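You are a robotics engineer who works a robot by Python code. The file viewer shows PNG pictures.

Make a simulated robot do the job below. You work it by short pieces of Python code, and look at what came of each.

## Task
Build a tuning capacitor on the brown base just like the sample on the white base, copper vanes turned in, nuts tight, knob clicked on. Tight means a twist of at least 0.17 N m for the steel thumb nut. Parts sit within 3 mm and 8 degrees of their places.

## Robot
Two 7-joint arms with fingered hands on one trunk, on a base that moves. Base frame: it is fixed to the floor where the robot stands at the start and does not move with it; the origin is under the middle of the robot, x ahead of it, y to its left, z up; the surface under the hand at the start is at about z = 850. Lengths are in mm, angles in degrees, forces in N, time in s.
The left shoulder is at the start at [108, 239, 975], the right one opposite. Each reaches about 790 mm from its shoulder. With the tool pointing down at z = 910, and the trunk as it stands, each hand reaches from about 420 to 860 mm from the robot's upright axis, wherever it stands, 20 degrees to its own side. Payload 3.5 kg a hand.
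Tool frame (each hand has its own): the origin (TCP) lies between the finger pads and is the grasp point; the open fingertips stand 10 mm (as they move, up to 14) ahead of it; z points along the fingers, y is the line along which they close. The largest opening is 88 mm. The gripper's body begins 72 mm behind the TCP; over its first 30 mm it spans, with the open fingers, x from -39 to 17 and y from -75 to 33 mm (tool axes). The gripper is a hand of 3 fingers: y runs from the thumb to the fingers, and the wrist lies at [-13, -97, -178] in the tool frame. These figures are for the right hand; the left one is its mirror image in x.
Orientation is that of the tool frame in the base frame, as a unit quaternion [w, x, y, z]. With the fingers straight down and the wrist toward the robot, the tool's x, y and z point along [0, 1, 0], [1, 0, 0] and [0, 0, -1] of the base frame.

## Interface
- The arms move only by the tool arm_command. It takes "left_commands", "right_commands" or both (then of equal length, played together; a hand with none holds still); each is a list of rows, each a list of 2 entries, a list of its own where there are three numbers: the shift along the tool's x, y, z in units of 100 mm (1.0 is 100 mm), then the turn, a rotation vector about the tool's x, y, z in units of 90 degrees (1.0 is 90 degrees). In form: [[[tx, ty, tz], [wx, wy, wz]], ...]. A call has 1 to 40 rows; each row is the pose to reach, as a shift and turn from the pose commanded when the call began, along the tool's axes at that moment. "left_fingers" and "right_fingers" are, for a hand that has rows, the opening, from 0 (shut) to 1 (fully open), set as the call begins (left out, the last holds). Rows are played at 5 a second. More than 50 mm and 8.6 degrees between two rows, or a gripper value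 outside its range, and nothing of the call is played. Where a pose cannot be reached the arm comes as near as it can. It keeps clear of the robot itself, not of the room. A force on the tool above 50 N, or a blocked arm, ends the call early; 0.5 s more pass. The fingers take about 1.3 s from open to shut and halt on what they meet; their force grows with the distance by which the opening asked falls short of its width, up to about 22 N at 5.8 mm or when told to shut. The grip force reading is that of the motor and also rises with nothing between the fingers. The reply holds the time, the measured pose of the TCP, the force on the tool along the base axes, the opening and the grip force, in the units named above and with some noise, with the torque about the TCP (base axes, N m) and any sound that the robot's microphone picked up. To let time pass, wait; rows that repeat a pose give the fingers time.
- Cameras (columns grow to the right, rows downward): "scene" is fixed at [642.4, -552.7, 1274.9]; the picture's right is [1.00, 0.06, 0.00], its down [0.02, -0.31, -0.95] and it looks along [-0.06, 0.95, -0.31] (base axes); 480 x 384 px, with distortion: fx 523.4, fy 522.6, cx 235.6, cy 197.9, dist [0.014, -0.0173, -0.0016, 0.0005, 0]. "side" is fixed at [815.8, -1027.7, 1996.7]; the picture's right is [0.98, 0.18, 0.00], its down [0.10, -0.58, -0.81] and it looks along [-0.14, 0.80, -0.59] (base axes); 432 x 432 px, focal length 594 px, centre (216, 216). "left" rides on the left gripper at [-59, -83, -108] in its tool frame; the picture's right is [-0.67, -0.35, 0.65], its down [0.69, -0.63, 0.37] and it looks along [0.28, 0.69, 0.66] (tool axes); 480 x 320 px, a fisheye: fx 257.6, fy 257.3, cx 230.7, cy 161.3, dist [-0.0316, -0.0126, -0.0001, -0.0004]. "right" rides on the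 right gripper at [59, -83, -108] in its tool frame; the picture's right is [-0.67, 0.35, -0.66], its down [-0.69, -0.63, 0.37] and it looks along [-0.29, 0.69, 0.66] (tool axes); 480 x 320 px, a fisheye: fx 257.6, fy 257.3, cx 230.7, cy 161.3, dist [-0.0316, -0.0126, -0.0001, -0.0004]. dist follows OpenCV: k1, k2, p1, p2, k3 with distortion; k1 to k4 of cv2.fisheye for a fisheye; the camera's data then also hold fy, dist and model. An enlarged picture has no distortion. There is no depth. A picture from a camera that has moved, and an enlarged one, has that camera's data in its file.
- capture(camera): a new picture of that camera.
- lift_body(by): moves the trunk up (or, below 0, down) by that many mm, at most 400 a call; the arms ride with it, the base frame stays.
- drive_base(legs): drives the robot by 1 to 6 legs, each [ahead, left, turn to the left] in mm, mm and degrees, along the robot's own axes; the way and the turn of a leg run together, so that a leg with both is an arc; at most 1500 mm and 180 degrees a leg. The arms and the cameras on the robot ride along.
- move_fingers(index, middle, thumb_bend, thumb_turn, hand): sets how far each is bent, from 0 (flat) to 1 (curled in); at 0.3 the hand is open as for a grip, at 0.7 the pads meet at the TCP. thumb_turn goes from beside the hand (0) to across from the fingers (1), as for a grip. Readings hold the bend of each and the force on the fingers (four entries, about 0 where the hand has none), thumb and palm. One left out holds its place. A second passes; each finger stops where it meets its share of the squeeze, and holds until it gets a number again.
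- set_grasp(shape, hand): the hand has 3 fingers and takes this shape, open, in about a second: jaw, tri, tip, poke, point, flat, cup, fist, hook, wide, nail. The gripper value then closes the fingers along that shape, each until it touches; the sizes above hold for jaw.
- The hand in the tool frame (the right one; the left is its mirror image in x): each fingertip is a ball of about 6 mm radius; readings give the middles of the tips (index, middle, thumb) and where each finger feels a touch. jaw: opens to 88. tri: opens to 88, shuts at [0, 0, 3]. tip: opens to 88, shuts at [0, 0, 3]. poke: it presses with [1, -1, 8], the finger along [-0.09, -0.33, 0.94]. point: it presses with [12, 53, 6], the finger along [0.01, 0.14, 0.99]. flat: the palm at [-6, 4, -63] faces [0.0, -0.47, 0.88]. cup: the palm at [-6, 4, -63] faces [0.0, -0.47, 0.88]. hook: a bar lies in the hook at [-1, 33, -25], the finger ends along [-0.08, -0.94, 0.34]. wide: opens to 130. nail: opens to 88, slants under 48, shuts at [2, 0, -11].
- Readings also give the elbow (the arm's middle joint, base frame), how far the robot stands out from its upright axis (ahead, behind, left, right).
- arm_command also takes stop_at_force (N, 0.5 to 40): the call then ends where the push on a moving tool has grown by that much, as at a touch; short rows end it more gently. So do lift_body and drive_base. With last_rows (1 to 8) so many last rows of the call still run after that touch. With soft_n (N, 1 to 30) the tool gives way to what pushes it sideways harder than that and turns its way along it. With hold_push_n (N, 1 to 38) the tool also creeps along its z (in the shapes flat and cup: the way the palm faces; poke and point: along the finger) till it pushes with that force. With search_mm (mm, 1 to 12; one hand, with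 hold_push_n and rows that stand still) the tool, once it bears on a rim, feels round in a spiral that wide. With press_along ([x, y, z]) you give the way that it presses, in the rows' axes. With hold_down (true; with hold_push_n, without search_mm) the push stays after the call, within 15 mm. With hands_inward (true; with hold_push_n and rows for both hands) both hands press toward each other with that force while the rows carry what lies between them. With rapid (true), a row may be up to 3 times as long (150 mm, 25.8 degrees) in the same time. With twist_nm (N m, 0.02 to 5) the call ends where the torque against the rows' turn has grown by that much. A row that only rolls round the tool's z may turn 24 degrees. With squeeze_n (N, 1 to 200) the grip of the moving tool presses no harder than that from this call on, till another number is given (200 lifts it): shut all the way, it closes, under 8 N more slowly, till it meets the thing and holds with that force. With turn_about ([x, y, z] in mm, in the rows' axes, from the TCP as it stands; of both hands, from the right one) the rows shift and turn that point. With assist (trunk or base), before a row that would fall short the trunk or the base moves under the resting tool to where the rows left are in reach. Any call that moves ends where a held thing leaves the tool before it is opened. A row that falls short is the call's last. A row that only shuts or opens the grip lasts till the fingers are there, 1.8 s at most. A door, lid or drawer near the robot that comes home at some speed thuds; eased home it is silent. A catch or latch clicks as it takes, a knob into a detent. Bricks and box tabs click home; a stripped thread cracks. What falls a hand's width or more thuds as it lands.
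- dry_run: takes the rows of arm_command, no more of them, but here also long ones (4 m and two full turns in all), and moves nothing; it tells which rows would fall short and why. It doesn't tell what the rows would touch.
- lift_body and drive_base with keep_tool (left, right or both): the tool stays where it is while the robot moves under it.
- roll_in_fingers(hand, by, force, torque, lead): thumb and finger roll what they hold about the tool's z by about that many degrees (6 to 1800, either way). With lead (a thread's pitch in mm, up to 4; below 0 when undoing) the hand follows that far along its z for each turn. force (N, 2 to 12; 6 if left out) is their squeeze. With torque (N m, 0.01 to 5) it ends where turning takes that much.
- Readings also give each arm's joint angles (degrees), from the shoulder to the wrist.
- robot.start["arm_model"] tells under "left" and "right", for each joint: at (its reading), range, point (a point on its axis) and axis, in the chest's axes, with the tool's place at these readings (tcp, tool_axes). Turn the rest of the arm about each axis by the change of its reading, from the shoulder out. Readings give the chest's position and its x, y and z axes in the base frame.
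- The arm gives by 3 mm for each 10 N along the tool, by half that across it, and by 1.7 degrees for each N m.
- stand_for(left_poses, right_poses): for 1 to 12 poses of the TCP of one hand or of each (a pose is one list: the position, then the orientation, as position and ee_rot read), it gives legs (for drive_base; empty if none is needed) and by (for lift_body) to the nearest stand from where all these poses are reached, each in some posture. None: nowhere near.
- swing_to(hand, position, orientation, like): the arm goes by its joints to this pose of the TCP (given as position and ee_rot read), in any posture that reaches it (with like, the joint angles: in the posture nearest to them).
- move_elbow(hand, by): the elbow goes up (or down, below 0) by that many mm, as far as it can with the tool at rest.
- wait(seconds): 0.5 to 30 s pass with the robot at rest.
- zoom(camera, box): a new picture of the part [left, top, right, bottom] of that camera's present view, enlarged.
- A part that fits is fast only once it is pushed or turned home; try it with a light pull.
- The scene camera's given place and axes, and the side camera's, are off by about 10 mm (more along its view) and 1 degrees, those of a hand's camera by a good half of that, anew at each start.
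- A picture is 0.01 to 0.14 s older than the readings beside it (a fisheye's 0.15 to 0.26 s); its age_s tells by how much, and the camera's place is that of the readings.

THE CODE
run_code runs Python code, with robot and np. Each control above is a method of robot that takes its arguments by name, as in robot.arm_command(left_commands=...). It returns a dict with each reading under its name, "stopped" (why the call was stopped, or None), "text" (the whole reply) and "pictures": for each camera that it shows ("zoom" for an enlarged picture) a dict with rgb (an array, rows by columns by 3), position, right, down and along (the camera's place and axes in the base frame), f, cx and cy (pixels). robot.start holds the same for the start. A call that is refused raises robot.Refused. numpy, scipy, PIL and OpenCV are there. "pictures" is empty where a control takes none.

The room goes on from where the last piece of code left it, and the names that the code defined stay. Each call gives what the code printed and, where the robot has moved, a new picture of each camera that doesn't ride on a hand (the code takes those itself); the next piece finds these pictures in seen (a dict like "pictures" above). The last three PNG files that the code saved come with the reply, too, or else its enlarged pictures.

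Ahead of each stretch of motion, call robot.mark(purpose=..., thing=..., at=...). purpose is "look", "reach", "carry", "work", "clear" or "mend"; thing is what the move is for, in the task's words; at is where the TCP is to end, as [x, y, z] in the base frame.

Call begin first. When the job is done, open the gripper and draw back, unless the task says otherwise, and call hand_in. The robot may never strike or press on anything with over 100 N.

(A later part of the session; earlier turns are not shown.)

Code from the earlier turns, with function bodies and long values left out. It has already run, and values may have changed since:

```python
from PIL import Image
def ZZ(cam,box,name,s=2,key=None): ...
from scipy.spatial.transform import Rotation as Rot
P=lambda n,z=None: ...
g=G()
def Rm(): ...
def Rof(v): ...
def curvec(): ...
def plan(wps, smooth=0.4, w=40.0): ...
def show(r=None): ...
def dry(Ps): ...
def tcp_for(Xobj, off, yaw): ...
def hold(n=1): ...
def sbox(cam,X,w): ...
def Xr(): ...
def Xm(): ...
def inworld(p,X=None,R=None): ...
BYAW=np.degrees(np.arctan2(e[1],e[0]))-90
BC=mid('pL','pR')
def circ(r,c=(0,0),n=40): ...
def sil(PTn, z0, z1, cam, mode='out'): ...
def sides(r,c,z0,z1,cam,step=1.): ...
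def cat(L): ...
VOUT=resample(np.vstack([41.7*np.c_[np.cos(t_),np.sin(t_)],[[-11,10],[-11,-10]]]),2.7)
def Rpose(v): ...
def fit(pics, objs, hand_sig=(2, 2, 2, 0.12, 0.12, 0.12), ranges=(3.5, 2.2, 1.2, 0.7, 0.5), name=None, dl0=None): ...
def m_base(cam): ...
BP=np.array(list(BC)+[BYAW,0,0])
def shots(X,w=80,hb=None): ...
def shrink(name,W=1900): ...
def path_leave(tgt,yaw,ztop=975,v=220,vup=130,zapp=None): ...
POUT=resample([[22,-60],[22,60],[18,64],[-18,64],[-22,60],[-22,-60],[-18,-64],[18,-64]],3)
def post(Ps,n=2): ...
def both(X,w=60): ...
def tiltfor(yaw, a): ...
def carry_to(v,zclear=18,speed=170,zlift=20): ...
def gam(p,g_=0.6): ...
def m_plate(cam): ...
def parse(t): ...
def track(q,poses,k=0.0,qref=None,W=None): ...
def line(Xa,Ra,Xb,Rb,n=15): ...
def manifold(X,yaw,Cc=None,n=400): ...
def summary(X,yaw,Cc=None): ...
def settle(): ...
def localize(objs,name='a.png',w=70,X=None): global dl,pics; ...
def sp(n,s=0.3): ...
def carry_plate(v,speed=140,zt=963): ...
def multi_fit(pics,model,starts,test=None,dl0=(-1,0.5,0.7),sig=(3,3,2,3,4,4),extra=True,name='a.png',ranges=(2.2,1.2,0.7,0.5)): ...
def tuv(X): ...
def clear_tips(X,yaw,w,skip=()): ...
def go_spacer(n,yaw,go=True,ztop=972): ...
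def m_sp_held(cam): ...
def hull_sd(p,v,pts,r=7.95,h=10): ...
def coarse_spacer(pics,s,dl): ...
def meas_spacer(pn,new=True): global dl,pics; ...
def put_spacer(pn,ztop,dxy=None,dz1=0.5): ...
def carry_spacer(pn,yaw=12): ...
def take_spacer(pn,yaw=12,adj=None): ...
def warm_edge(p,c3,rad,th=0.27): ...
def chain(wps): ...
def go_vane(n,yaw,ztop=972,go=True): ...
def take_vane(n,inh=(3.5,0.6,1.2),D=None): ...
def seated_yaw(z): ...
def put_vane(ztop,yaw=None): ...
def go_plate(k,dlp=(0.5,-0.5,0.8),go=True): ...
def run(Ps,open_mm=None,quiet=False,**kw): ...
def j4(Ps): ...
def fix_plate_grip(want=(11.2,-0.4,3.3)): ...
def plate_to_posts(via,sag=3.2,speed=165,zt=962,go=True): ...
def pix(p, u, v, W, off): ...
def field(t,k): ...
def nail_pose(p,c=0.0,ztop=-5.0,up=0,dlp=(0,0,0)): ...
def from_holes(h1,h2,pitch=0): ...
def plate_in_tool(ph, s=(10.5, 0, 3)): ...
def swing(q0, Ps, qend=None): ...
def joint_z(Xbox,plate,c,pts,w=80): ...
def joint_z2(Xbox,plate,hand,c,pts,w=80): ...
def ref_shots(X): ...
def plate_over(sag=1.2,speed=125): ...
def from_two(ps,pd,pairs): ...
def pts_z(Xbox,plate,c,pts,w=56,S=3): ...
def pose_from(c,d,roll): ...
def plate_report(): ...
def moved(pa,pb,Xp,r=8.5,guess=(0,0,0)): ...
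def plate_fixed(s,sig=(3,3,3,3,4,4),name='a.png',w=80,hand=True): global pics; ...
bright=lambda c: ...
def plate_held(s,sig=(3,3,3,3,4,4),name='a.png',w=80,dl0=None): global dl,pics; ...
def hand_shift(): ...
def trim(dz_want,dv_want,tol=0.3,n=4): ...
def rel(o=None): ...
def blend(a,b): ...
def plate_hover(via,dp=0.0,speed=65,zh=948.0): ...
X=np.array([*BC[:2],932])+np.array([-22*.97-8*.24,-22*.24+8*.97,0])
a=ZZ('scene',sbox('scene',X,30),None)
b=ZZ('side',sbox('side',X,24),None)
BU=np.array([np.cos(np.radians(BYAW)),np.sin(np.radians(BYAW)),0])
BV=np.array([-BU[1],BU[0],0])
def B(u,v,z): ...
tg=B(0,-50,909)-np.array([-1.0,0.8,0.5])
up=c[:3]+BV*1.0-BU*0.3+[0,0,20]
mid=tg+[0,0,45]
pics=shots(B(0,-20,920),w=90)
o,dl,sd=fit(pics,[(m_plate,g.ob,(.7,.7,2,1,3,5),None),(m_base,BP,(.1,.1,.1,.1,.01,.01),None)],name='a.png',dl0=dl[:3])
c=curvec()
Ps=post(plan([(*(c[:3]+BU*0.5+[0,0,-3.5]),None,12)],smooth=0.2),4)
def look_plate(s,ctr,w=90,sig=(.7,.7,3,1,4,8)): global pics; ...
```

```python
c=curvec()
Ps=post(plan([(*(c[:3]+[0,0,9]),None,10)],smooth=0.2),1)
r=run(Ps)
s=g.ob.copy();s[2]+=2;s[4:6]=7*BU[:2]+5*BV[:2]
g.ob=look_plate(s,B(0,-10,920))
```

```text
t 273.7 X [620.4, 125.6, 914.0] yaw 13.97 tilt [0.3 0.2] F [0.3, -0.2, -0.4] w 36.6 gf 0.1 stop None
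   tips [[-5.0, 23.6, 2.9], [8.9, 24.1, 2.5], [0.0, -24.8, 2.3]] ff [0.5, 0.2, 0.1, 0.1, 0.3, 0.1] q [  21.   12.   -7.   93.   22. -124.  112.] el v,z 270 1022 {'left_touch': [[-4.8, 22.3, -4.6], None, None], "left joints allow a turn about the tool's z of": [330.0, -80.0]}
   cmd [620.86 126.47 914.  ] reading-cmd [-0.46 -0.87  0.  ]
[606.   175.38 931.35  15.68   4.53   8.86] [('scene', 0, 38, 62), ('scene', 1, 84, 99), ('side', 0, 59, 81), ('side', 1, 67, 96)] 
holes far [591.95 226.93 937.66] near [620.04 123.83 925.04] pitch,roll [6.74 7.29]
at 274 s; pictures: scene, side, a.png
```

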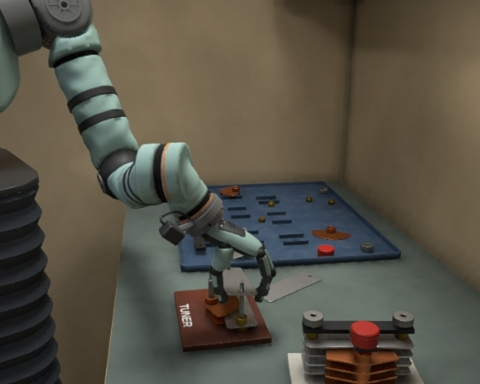

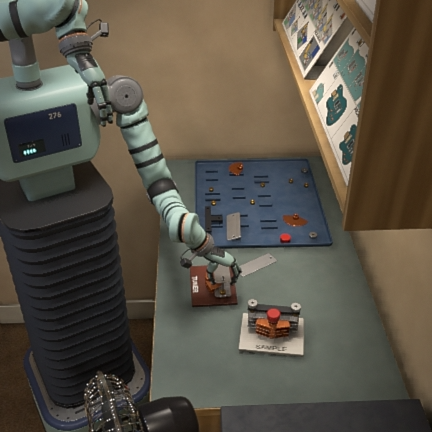

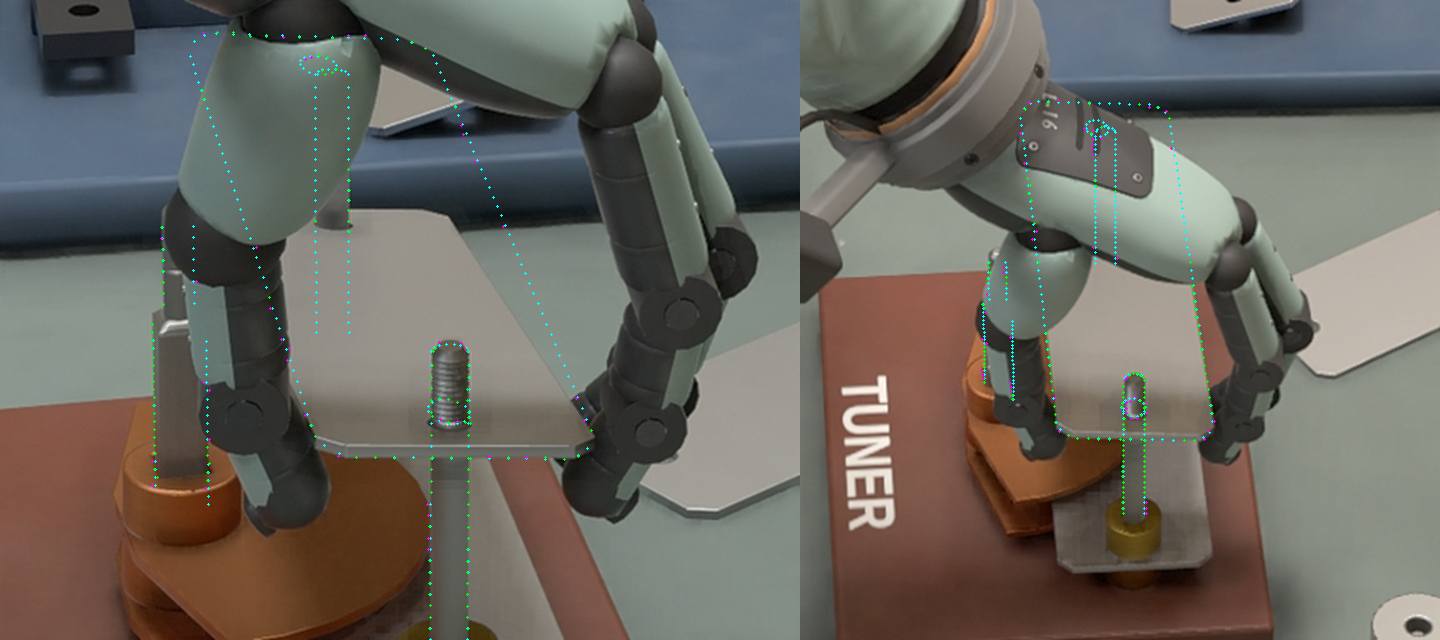

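```python
c=curvec()
robot.mark(purpose='carry',thing='stator plate',at=[c[0],c[1],889])
Ps=post(plan([(c[0],c[1],889,None,22)],smooth=0.2),1)
r=run(Ps,stop_at_force=4)
s=np.array([*BC[:2],892,BYAW,0,0]);s[4:6]=-5*BU[:2]
g.ob=look_plate(s,B(0,-10,905))
```

```text
t 275.5 X [618.8, 125.9, 889.3] yaw 13.97 tilt [0.23 0.11] F [0.7, -0.2, -0.3] w 36.6 gf 0.1 stop None
   tips [[-3.8, 24.0, 3.1], [8.9, 24.1, 2.5], [0.0, -24.8, 2.3]] ff [0.0, 0.1, 0.1, 0.0, 0.0, 0.0] q [  20.   13.  -10.   90.   21. -120.  114.] el v,z 278 1023 {"left joints allow a turn about the tool's z of": [320.0, -70.0]}
   cmd [620.86 126.47 889.  ] reading-cmd [-2.06 -0.57  0.3 ]
[606.27 175.8  892.91  15.44  -6.33  -4.6 ] [('scene', 0, 28, 41), ('scene', 1, 85, 95), ('side', 0, 31, 47), ('side', 1, 100, 112)] 
holes far [592.22 227.28 886.05] near [620.31 124.32 899.77] pitch,roll [-7.33 -2.74]
at 276 s; pictures: scene, side, a.png
```

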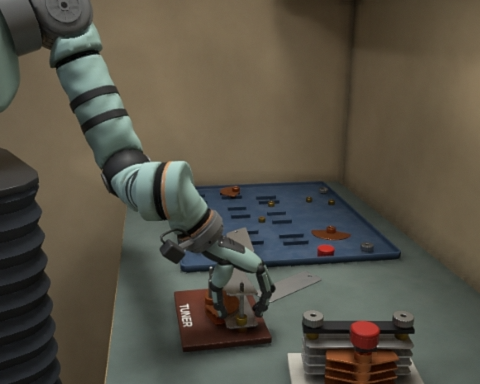

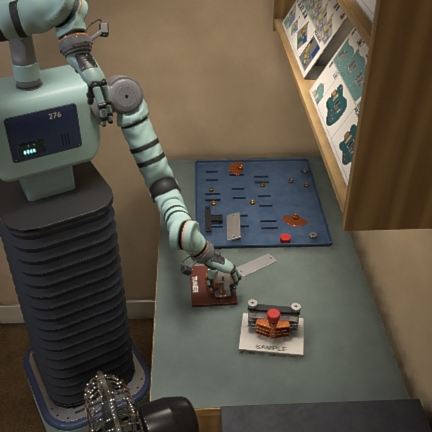

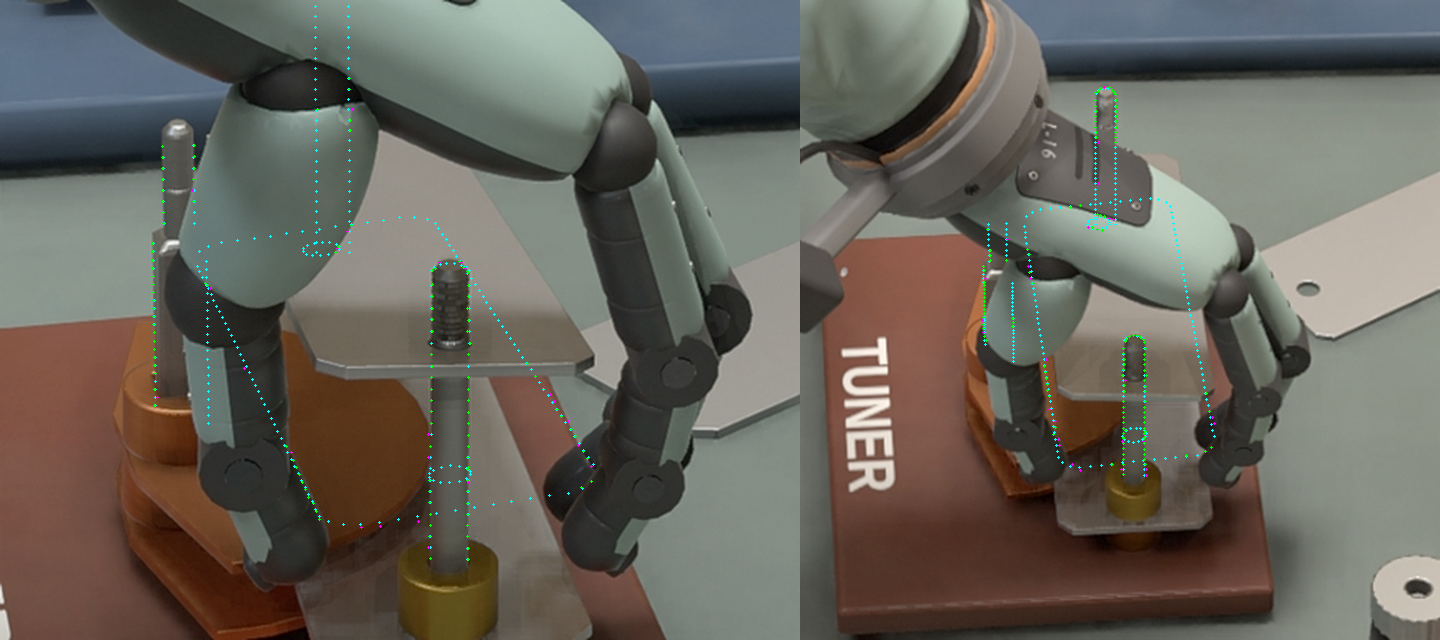

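```python
c=curvec()
robot.mark(purpose='mend',thing='stator plate',at=[c[0]+1,c[1]+1,936])
Ps=np.vstack([hold(1),plan([(c[0]+1,c[1]+1,905,None,45),(c[0]+1,c[1]+1,937,None,70)],smooth=0.3)])
r=run(Ps,open_mm=56,squeeze_n=5)
s=np.array([*BC[:2],914.5,BYAW,0,0]);s[4:6]=-8.5*BU[:2]
g.ob=look_plate(s,B(0,-10,915))
```

```text
t 277.8 X [621.1, 126.4, 938.7] yaw 13.97 tilt [0.23 0.11] F [0.1, -0.1, -0.4] w 54.9 gf 0.1 stop None
   tips [[-5.0, 34.0, 3.1], [8.5, 34.0, 3.3], [0.4, -35.5, 2.3]] ff [0.1, 0.1, 0.1, 0.1, 0.0, 0.0] q [  22.   10.   -4.   96.   23. -129.  111.] el v,z 262 1022 {"left joints allow a turn about the tool's z of": [330.0, -80.0]}
   cmd [621.86 127.47 937.  ] reading-cmd [-0.76 -1.07  1.7 ]
[607.18 176.36 914.25  13.71  -9.19   2.32] [('scene', 0, 105, 111), ('scene', 1, 113, 127), ('side', 0, 100, 114), ('side', 1, 68, 81)] 
holes far [594.26 228.   906.42] near [620.09 124.73 922.08] pitch,roll [-8.37  4.41]
at 278 s; pictures: scene, side, a.png
```

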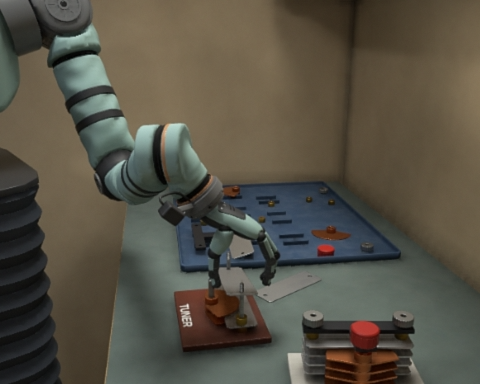

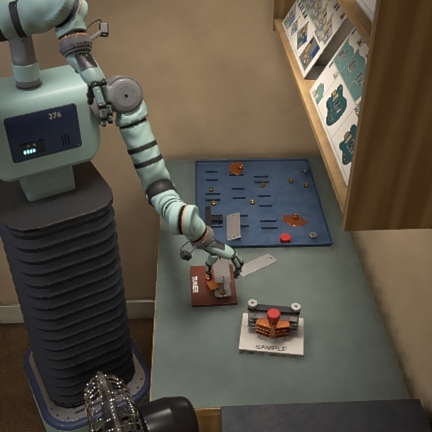

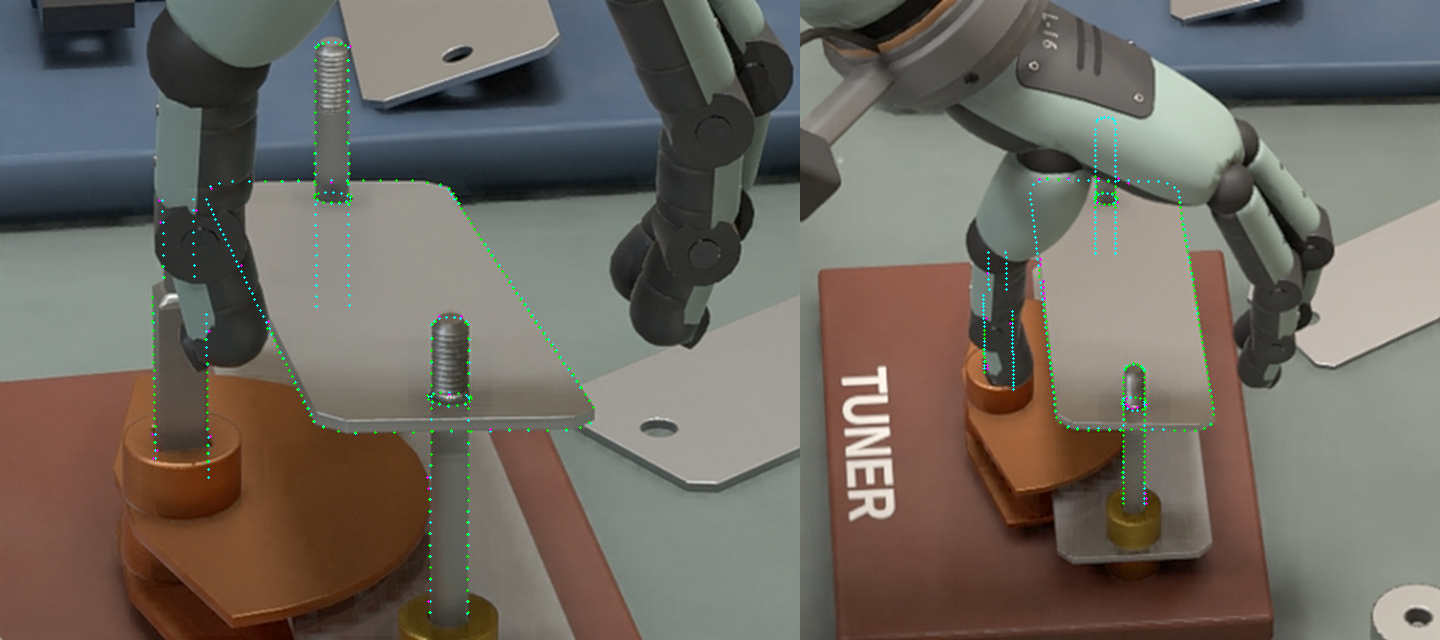

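```python
c=curvec()
robot.mark(purpose='work',thing='stator plate',at=[c[0],c[1],920])
Ps=np.vstack([hold(3),plan([(c[0],c[1],920,None,14)],smooth=0.2)])
r=run(post(Ps,1),open_mm=16,stop_at_force=8)
s=np.array([*BC[:2],886.6,BYAW,0,0])
g.ob=look_plate(s,B(0,-10,905))
```

```text
t 281.3 X [621.3, 126.9, 922.1] yaw 13.81 tilt [0.46 0.22] F [-0.2, 0.1, 0.1] w 15.8 gf 0.0 stop None
   tips [[-5.2, 14.3, 2.8], [9.4, 14.4, 2.8], [0.4, -15.3, 4.0]] ff [0.0, 0.1, 0.0, 0.1, 0.0, 0.0] q [  22.   12.   -7.   94.   23. -126.  113.] el v,z 268 1020 {"left joints allow a turn about the tool's z of": [330.0, -80.0]}
   cmd [621.86 127.47 920.  ] reading-cmd [-0.56 -0.57  2.1 ]
[607.2  175.35 886.47  14.01  -0.22   1.44] [('scene', 0, 99, 123), ('scene', 1, 123, 133), ('side', 0, 83, 97), ('side', 1, 103, 121)] 
holes far [594.18 227.55 886.6 ] near [620.22 123.15 886.35] pitch,roll [0.13 1.45]
at 281 s; pictures: scene, side, a.png
```

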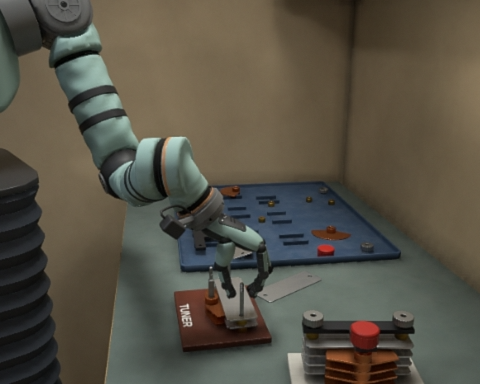

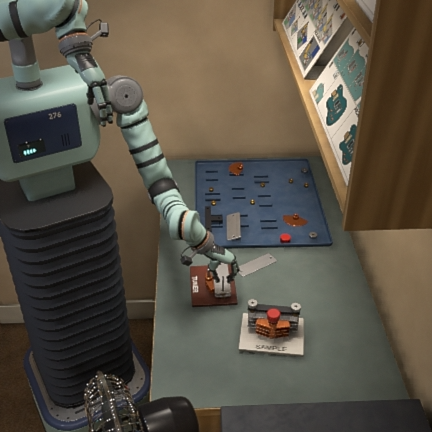

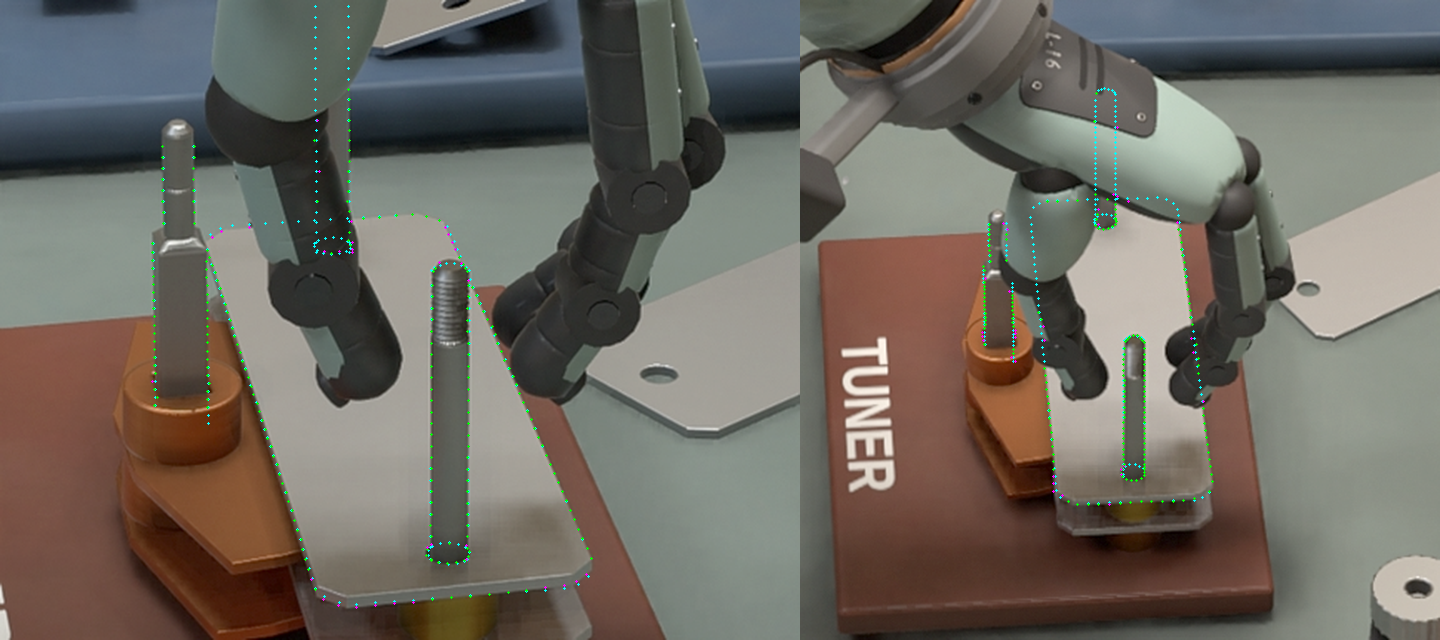

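```python
g.left.discard('P3');SOFF=(1.0,-1.0,0)
for n in ['S6','S3','S4','S8','S9','S10']: print(n,[(y,round(clear_tips(tcp_for(P(n,866.3),SOFF,y),y,27,skip=(n,)),1)) for y in (-20,0,12,25)])
tgt=tcp_for(P('S6',866.3),SOFF,12);print(j4(path_leave(tgt,12,ztop=968)).max())
go_spacer('S6',12,ztop=968)
```

```text
S6 [(-20, np.float64(-1.0)), (0, np.float64(-2.6)), (12, np.float64(1.7)), (25, np.float64(6.0))]
S3 [(-20, np.float64(1.6)), (0, np.float64(6.4)), (12, np.float64(3.0)), (25, np.float64(-1.7))]
S4 [(-20, np.float64(-0.7)), (0, np.float64(5.4)), (12, np.float64(9.7)), (25, np.float64(10.3))]
S8 [(-20, np.float64(0.6)), (0, np.float64(5.3)), (12, np.float64(1.9)), (25, np.float64(-2.7))]
S9 [(-20, np.float64(21.6)), (0, np.float64(20.2)), (12, np.float64(21.4)), (25, np.float64(24.2))]
S10 [(-20, np.float64(22.9)), (0, np.float64(25.0)), (12, np.float64(27.6)), (25, np.float64(31.3))]
125.0
19 every row is in reach
t 285.6 X [644.6, 584.8, 868.8] yaw 11.77 tilt [0. 0.] F [0.3, 0.6, 0.1] w 25.9 gf 0.0 stop None
   tips [[-5.2, 19.0, 3.1], [9.3, 19.4, 3.1], [0.3, -19.6, 2.5]] ff [0.1, 0.0, 0.1, 0.0, 0.0, 0.0] q [-40.  33.  29. 107.  38. -65.  65.] el v,z 603 1104 {'left_mean force': [0.21, 0.23, -0.46], 'right_mean force': [-0.39, -0.1, -0.17], "left joints allow a turn about the tool's z of": [40.0, -160.0]}
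   cmd [644.22 583.65 866.3 ] reading-cmd [0.38 1.15 2.5 ]
hand [ 0.86  1.52  3.85  0.   -0.   -0.  ] sd [0.73 0.63 1.02] reading [0.38 1.15 2.5 ] 
thing [643.38 583.47 865.85  -0.     0.     0.  ] [('left', 0, 28, 32), ('scene', 0, 24, 41), ('side', 0, 37, 40)]
in tool [-1.31 -2.02  4.3 ]
at 286 s; pictures: scene, side, a.png
```

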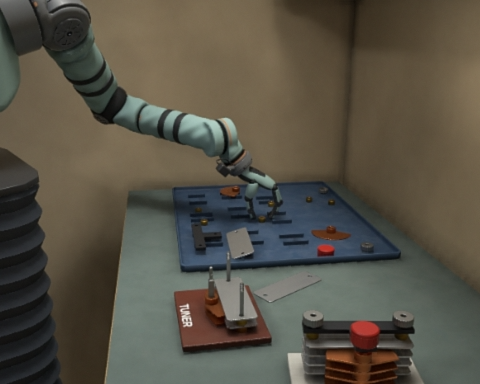

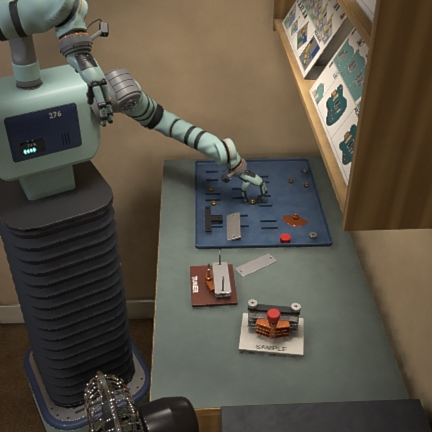

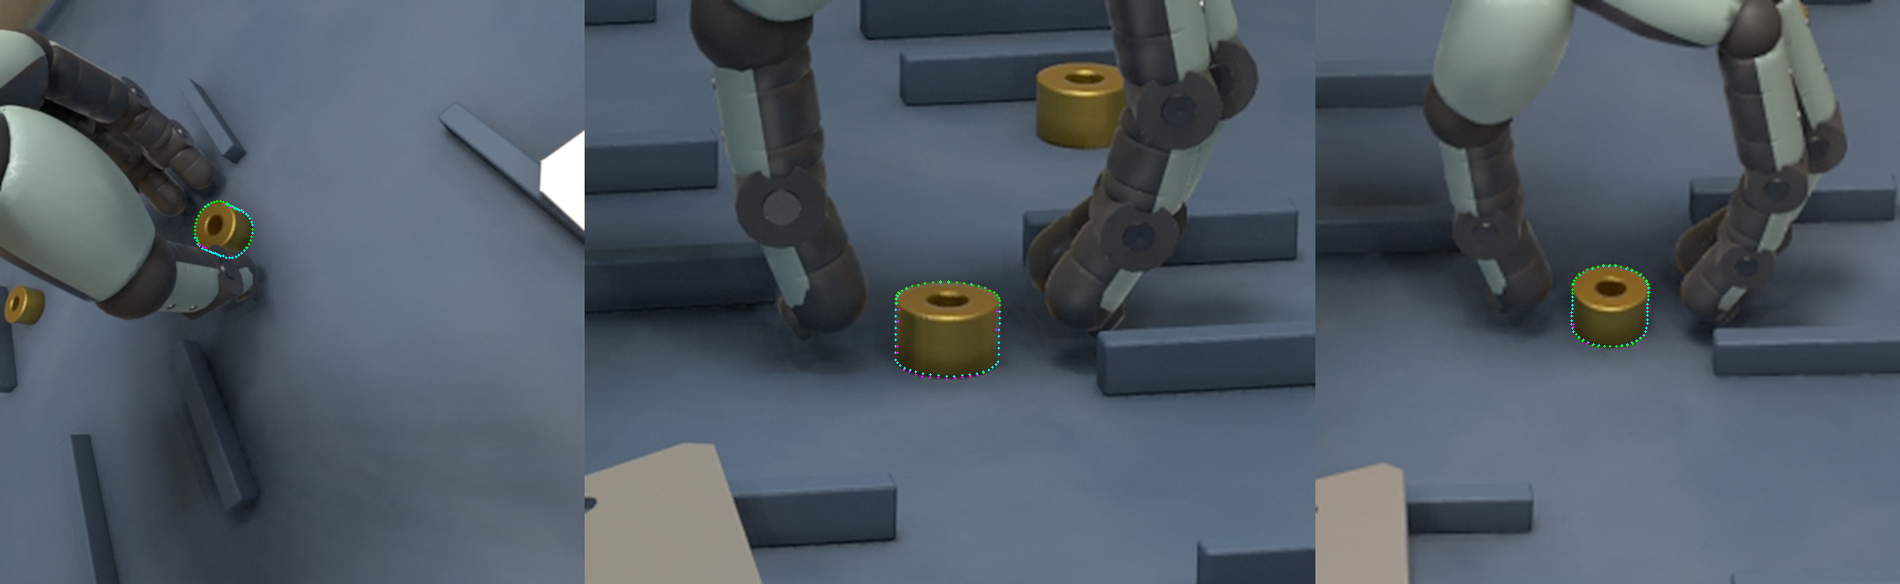

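```python
ob=take_spacer('pL',yaw=12,adj=(-1.3,-0.7,2.0));g.left.discard('S6')
```

```text
t 287.5 X [643.9, 580.8, 867.3] yaw 11.77 tilt [0. 0.] F [0.2, 0.0, 0.5] w 10.0 gf 7.3 stop None
   tips [[-5.8, 10.9, 3.5], [9.7, 11.2, 3.1], [-1.3, -9.9, 2.1]] ff [3.7, 2.1, 0.0, 0.0, 5.8, 0.1] q [-40.  33.  29. 108.  38. -65.  65.] el v,z 601 1100 {'left_mean force': [0.16, 0.23, 0.53], 'left_touch': [[-3.3, 7.7, 3.1], [7.1, 6.6, 2.7], [-1.0, -5.9, 2.2]], 'right_mean force': [-0.05, -0.07, 0.1], "left joints allow a turn about the tool's z of": [40.0, -160.0]}
   cmd [643.81 582.23 864.3 ] reading-cmd [ 0.09 -1.43  3.  ]
17 every row is in reach
t 291.0 X [595.2, 220.2, 955.3] yaw 11.93 tilt [0.16 0.02] F [0.1, -0.2, 0.4] w 0.2 gf 0.0 stop stopped in row 16 (left hand): the held thing left the tool; the commanded pose is now the measured one
   tips [[-4.9, 7.4, 3.0], [9.4, 4.0, 3.4], [-0.3, -4.7, 1.6]] ff [0.0, 0.0, 0.1, 0.0, 0.0, 0.1] q [   8.   15.   -2.  119.   33. -138.  111.] el v,z 346 1004 {"left joints allow a turn about the tool's z of": [340.0, -50.0], 'stopped in row 16 (left hand)': 'the held thing left the tool; the commanded pose is now the measured one'}
   cmd [595.2 220.2 955.3] reading-cmd [ 0.49 -2.43  3.8 ]
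hand [-1.2   1.11  0.96] [0.14 0.13 0.29] coarse [594.71 225.55 953.26]
spacer [594.71 225.55 953.26  -0.     0.    -0.  ] sd [1.   1.   1.   0.01 2.   2.  ] 
base [ 0.05  0.02 -0.03  0.03  0.   -0.  ] hand [-1.17  1.13  0.96] [('left', 1, 50, 56), ('scene', 1, 30, 36), ('side', 1, 73, 75), ('left', 1, 150, 168)] 
in tool [3.99 1.54 3.  ] post-bottom [-0.49  2.32 -6.96] coarse [ -0.49   2.32 -16.96]
at 291 s; pictures: scene, side, a.png
```

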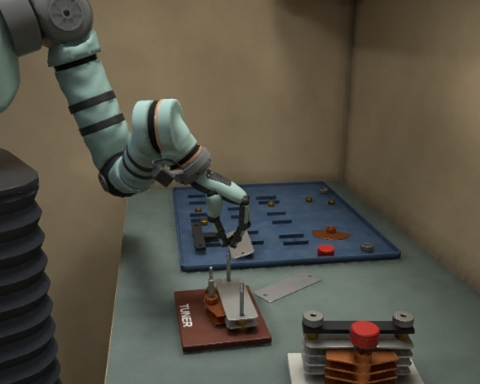

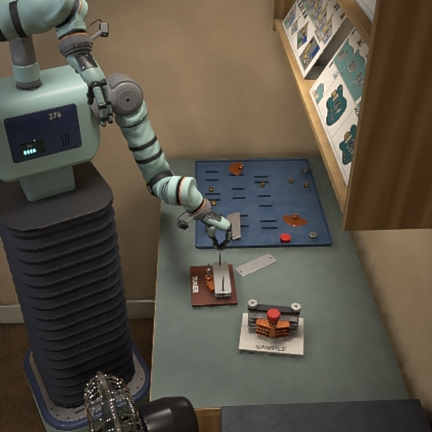

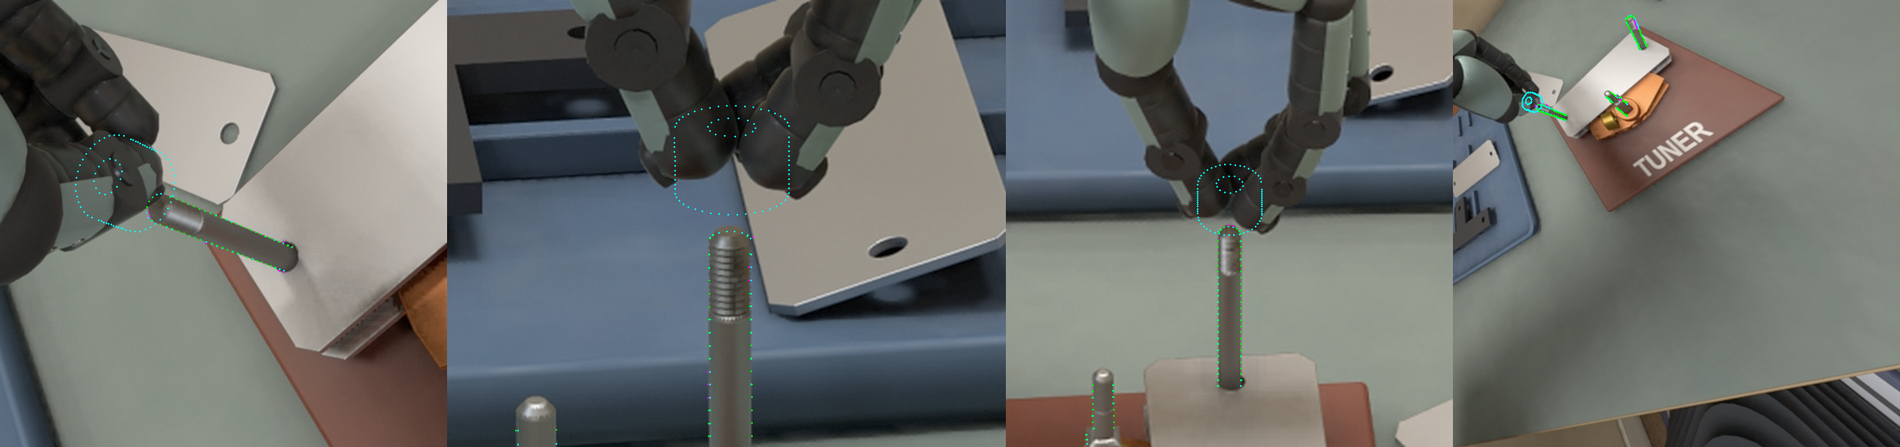

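```python
print(g.log[-1][:600])
a=ZZ('left',[250,120,400,260],None);b=ZZ('scene',sbox('scene',P('sh',885),90),None);c=ZZ('side',sbox('side',P('sh',885),64),None)
def strip(L,name='a.png',H=640,gam=0.8):
    Image.fromarray(np.hstack([np.array(Image.fromarray((255*(x['rgb']/255.)**gam).astype(np.uint8)).resize((int(H*x['rgb'].shape[1]/x['rgb'].shape[0]),H),Image.LANCZOS)) for x in L])).save(name);shrink(name)
strip([a,b,c])
```

```text
time_s: 291.0
left_position: [595.2, 220.2, 955.3]
left_ee_rot: [-0.001, 0.63, 0.777, 0.001]
left_force: [0.1, -0.2, 0.4]
left_ft_torque: [0.0, 0.01, -0.02]
left_width: 0.2
left_finger_force: 0.0
left_shape: jaw
left_bend: [0.7, 0.71, 0.7, 1.0]
left_finger forces: [0.0, 0.0, 0.1, 0.0, 0.0, 0.1]
left_fingertips: [[-4.9, 7.4, 3.0], [9.4, 4.0, 3.4], [-0.3, -4.7, 1.6]]
left_joint angles: [7.7, 15.3, -2.1, 118.9, 33.4, -138.2, 111.2]
left_elbow: [373.2, 436.0, 1004.1]
right_position: [387.1, -4.0, 1461.1]
right_ee_rot: [-0.001, 0.941, 0.339, 0.0]
right_force: [0.3, -0.1, 0.9]
right_ft_torque: [0.02
at 291 s; pictures: a.png
```

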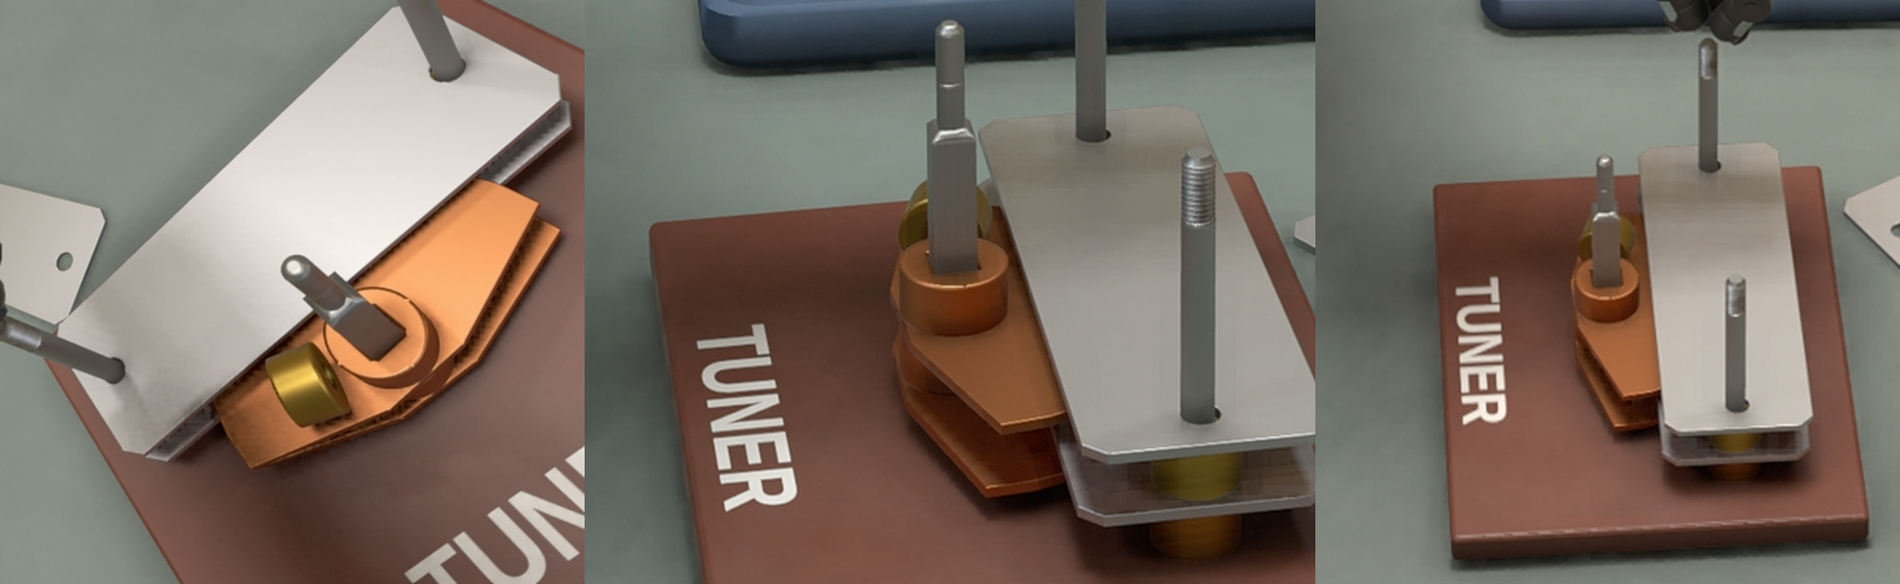

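```python
def uvz(X): X=np.array(X,float)-[BC[0],BC[1],0];return np.array([X@BU,X@BV,X[...,2]]).T
pics=[inworld(ZZ('left',[250,160,350,260],None)),ZZ('scene',sbox('scene',B(-33,20,888),40),None),ZZ('side',sbox('side',B(-33,20,888),30),None),inworld(ZZ('left',[200,100,480,320],None))]
def brass(c): return ((c[...,1]-c[...,2])/(c.sum(-1)+1e-6)>0.2)&(c[...,1]/(c[...,0]+1e-6)>0.68)
def m_sp_side(cam): return cat([sil(circ(7.95),-9.8,-0.2,cam),sides(7.95,(0,0),-9,-1,cam)])
s=[*B(-33,15,888.3),0,*(90*np.array([np.cos(np.radians(14)),np.sin(np.radians(14))]))]
o,d_,sd=fit(pics,[(m_sp_side,s,(3,3,.3,.01,4,12),brass),(m_base,BP,(.1,.1,.1,.1,.01,.01),None)],name='a.png',dl0=dl[:3]);shrink('a.png')
R=Rpose(o[0]);ctr=o[0][:3]-5*R[:,2];print(o[0],g.fitinfo,'centre',uvz(ctr),'axis',R[:,2]@BU,R[:,2]@BV,R[2,2]);g.sp=o[0]
print(VOUT[0][::2].round(1).tolist())
```

```text
[569.99 182.71 888.29  -0.    88.62   4.13] [('left', 0, 10, 18), ('left', 1, 70, 74), ('scene', 0, 3, 6), ('scene', 1, 44, 52), ('side', 0, 6, 6), ('side', 1, 99, 107), ('left', 0, 19, 20), ('left', 1, 147, 169)] centre [-33.46  20.77 888.18] axis -0.19677256045873298 -0.9801947086776744 0.022335902283168008
[[1.4, -41.7], [6.8, -41.1], [12.1, -39.9], [17.2, -38.0], [22.0, -35.4], [26.4, -32.2], [30.4, -28.5], [33.9, -24.3], [36.8, -19.6], [39.0, -14.7], [40.6, -9.5], [41.5, -4.1], [41.7, 1.4], [41.1, 6.8], [39.9, 12.1], [38.0, 17.2], [35.4, 22.0], [32.2, 26.4], [28.5, 30.4], [24.3, 33.9], [19.6, 36.8], [14.7, 39.0], [9.5, 40.6], [4.1, 41.5], [-0.5, 40.4], [-2.3, 35.1], [-4.1, 29.8], [-6.0, 24.5], [-7.8, 19.2], [-9.6, 14.0], [-11.0, 8.6], [-11.0, 2.9], [-11.0, -2.9], [-11.0, -8.6], [-9.6, -14.0], [-7.8, -19.2], [-6.0, -24.5], [-4.1, -29.8], [-2.3, -35.1], [-0.5, -40.4]]
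at 291 s; pictures: a.png
```

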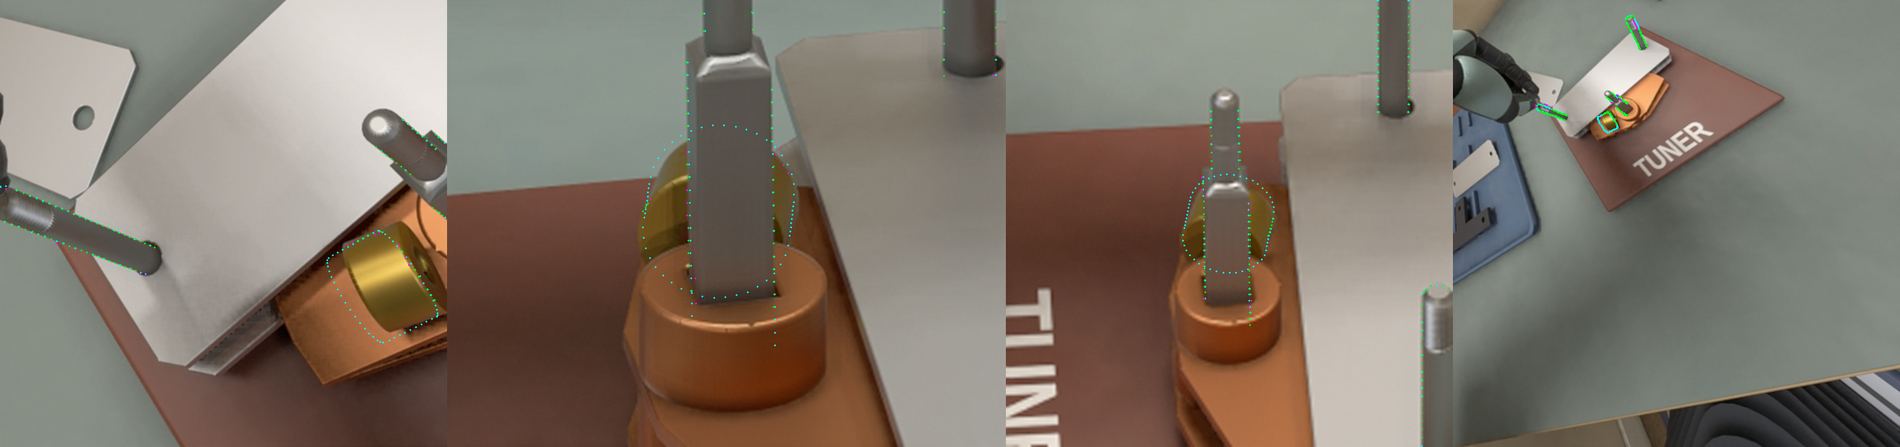

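```python
s=[*B(-34,11,888.3),0,*(90*np.array([np.cos(np.radians(3)),np.sin(np.radians(3))]))]
o,d_,sd=fit(pics,[(m_sp_side,s,(2,2,.3,.01,4,8),None),(m_base,BP,(.1,.1,.1,.1,.01,.01),None)],name='a.png',dl0=dl[:3],ranges=(1.8,1.2,.7,.5));shrink('a.png')
R=Rpose(o[0]);ctr=o[0][:3]-5*R[:,2];print(o[0],g.fitinfo,'centre',uvz(ctr),'axis',R[:,2]@BU,R[:,2]@BV,R[2,2]);g.sp=o[0]
strip([pics[0]],'b.png',H=800)
```

```text
[569.74 179.55 888.61  -0.    91.06  -6.49] [('left', 0, 41, 49), ('left', 1, 70, 74), ('scene', 0, 37, 41), ('scene', 1, 43, 52), ('side', 0, 35, 42), ('side', 1, 100, 106), ('left', 0, 50, 57), ('left', 1, 148, 170)] centre [-33.9   17.62 888.73] axis -0.3106050076265685 -0.9502709054645868 -0.022577321914113657
at 291 s; pictures: a.png, b.png
```

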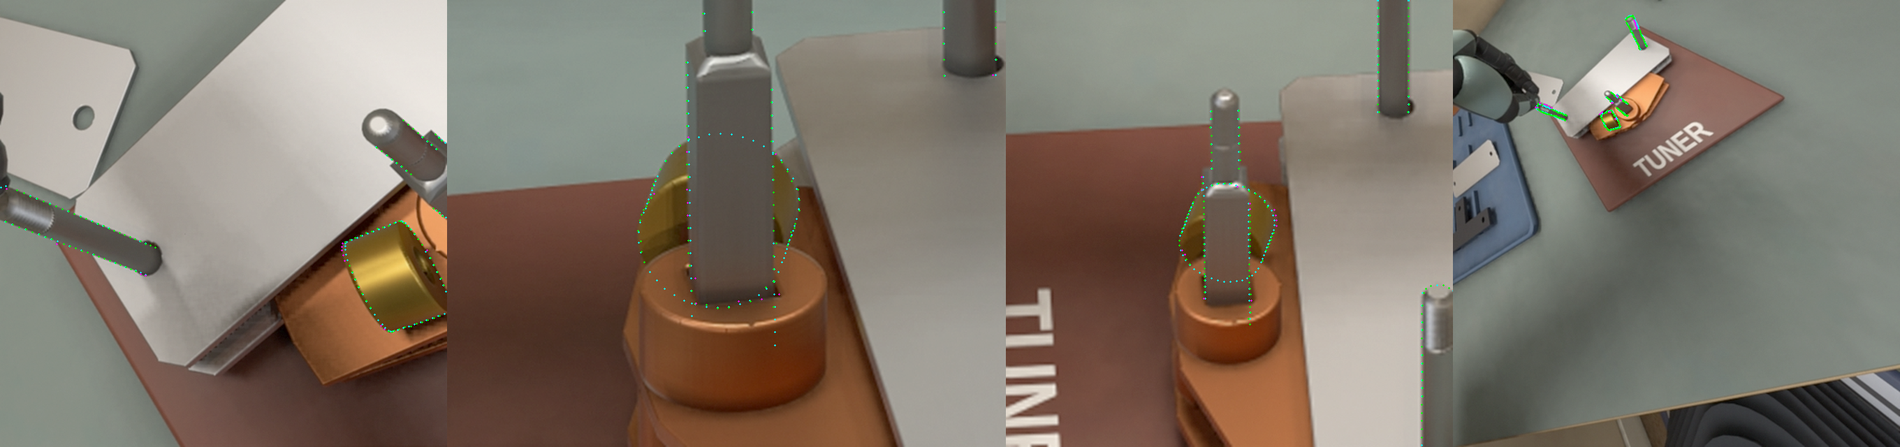

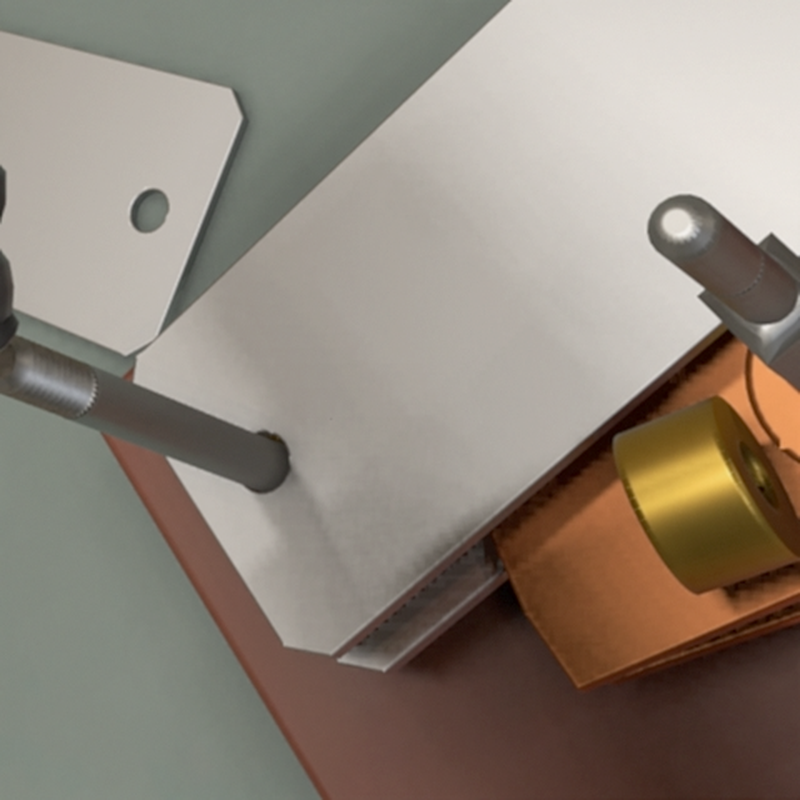

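```python
from scipy.spatial.transform import Slerp
def planR(wps,smooth=0.4,w=40.,start=None):
    X0,R0=start or (Xm(),g.Rc);Xs=[np.array(X0,float)];Rs=[R0];ts=[0]
    for X,R,sp_ in wps:
        R=Rs[-1] if R is None else R
        ts.append(ts[-1]+max(np.linalg.norm(np.array(X)-Xs[-1])/sp_,np.degrees(Rot.from_matrix(Rs[-1].T@R).magnitude())/w,0.02));Xs.append(np.array(X,float));Rs.append(R)
    n=int(np.ceil((ts[-1]+smooth)/0.2-1e-6));ts=np.array(ts)*(n*0.2-smooth)/ts[-1];Xs=np.array(Xs);S=Slerp(ts,Rot.from_matrix(Rs));out=[]
    for k in range(1,n+1):
        tt=np.clip(k*0.2-np.linspace(0,smooth,21),0,ts[-1])
        out.append((np.array([np.interp(tt,ts,Xs[:,j]).mean() for j in range(3)]),S(tt).mean().as_matrix()))
    return out
def rowsR(L): return [[[float(a) for a in (X-Xm())@g.Rc/100],[float(a) for a in np.degrees(Rot.from_matrix(g.Rc.T@R).as_rotvec())/90]] for X,R in L]
def dryR(L): return robot.dry_run(left_commands=rowsR(L))['text']
def runR(L,open_mm=None,quiet=False,**kw):
    if open_mm is not None: kw['left_fingers']=float(np.clip(open_mm/88.,0,1))
    r=robot.arm_command(left_commands=rowsR(L),**kw);g.r=r;g.log.append(r['text']);g.short=any('out of reach' in k for k in r)
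    if r['stopped'] is None and not g.short and 'hold_push_n' not in kw: g.Xc,g.Rc=L[-1][0].copy(),L[-1][1].copy()
    else:
        g.Xc=Xr()
        if not all(np.allclose(R,g.Rc,atol=1e-3) for _,R in L): g.Rc=Rm()
    if not quiet or g.short: show();print('   cmd',g.Xc,'reading-cmd',Xr()-L[-1][0])
    if g.short: raise RuntimeError('fell short')
    return r
def Rlevel(psi):
    a=np.radians(psi);z=np.array([np.cos(a),np.sin(a),0]);x=np.array([0,0,-1.]);return np.array([x,np.cross(z,x),z]).T
Rpk=Rof([0,0,0,-4,*tiltfor(-4,14)]);print(Rpk.round(2));Xs_=B(-33.9,17.6,888.4)
Xpk=Xs_+[0,0,0.5]-Rpk@[2,0,2.7];print(Xpk)
print([ (j['range']) for j in robot.start['arm_model']['left']['joints']] if 'joints' in robot.start['arm_model']['left'] else robot.start['arm_model']['left'])
for psi in (-75,-60,-45,-30):
    L=planR([(Xpk,Rpk,200),(Xpk+[0,5,70],None,200),(P('pL',975),Rlevel(psi),200),(P('pL',925),None,200)],w=60,smooth=0.2)
    T=track(g.r['left_joint angles'],L);print(psi,dryR(L).split('\n')[0]);print(np.round([q for q,_ in T][2::3]+[T[-1][0]]))
```

```text
[[ 0.07  0.97  0.24]
 [ 1.   -0.07 -0.02]
 [-0.    0.24 -0.97]]
[569.31 182.57 891.52]
{'at': [-43.43, 92.58, 122.92, 105.95, 160.15, -137.14, 73.21], 'range': [[-66.0, 170.0], [-23.0, 147.0], [-147.0, 147.0], [2.0, 144.0], [-164.0, 164.0], [-164.0, 164.0], [-172.0, 172.0]], 'point': [[36.3, 171.3, 0.5], [22.5, 237.1, 5.8], [6.8, 325.4, 15.9], [-25.4, 529.2, 67.9], [-10.4, 523.7, 162.5], [28.9, 455.8, 340.4], [76.0, 455.9, 312.0]], 'axis': [[0.0016, -0.9549, -0.2971], [0.7283, 0.2047, -0.6539], [0.1744, -0.9783, -0.112], [0.9715, 0.1895, -0.1423], [-0.2022, 0.3496, -0.9148], [-0.8561, -0.2493, -0.4528], [-0.8566, -0.002, 0.516]], 'slides': [False, False, False, False, False, False, False], 'tcp': [185.2, 443.6, 211.6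], 'tool_axes': [[-0.0005, 1.0, 0.0029], [0.9276, -0.0006, 0.3736], [0.3736, 0.0029, -0.9276]]}
-75 every row is in reach
[[   5.   30.  -28.  115.   15. -114.  114.]
 [  -3.   36.  -20.  128.   16. -102.  119.]
 [ -19.   41.  -15.  126.  -13.  -57.  142.]
 [ -24.    3.   11.  111.  -79.    4.  173.]
 [ -12.  -19.   36.   99.  -85.   36.  147.]]
-60 left hand would fall short: row 13, 14 (row 13: the arm would meet the robot's body; short by 27.0 mm and 4.0 degrees; another posture of the arm reaches the last pose; with assist the robot looks for a place from which the rows are in reach)
[[   5.   30.  -27.  115.   15. -114.  114.]
 [  -2.   34.  -21.  128.   12. -104.  122.]
 [ -16.   37.  -20.  125.  -20.  -70.  152.]
 [ -22.   25.  -15.  112.  -64.  -50.  199.]
 [ -19.   22.  -17.  100.  -78.  -51.  217.]]
-45 left hand would fall short: row 12, 13, 14 (row 12: joint 7 at its end (1 is at the shoulder); short by 3.0 mm and 6.0 degrees; another posture of the arm reaches the last pose; with assist the robot looks for a place from which the rows are in reach)
[[   5.   29.  -27.  116.   15. -114.  114.]
 [  -2.   33.  -23.  127.    8. -106.  125.]
 [ -13.   32.  -24.  123.  -24.  -83.  159.]
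 [ -16.   22.  -22.  111.  -55.  -76.  202.]
 [ -14.   20.  -23.   98.  -63.  -75.  216.]]
-30 left hand would fall short: row 13, 14, 15 (row 13: joint 7 at its end (1 is at the shoulder); short by 7.0 mm and 13.0 degrees; another posture of the arm reaches the last pose; with assist the robot looks for a place from which the rows are in reach)
[[   5.   30.  -28.  115.   15. -114.  114.]
 [  -0.   30.  -24.  126.    7. -112.  124.]
 [  -9.   28.  -27.  122.  -22.  -97.  156.]
 [ -11.   18.  -25.  110.  -46.  -93.  194.]
 [  -8.   12.  -23.   93.  -57.  -93.  219.]
 [  -8.   12.  -23.   93.  -57.  -93.  219.]]
at 291 s; pictures: scene, side
```

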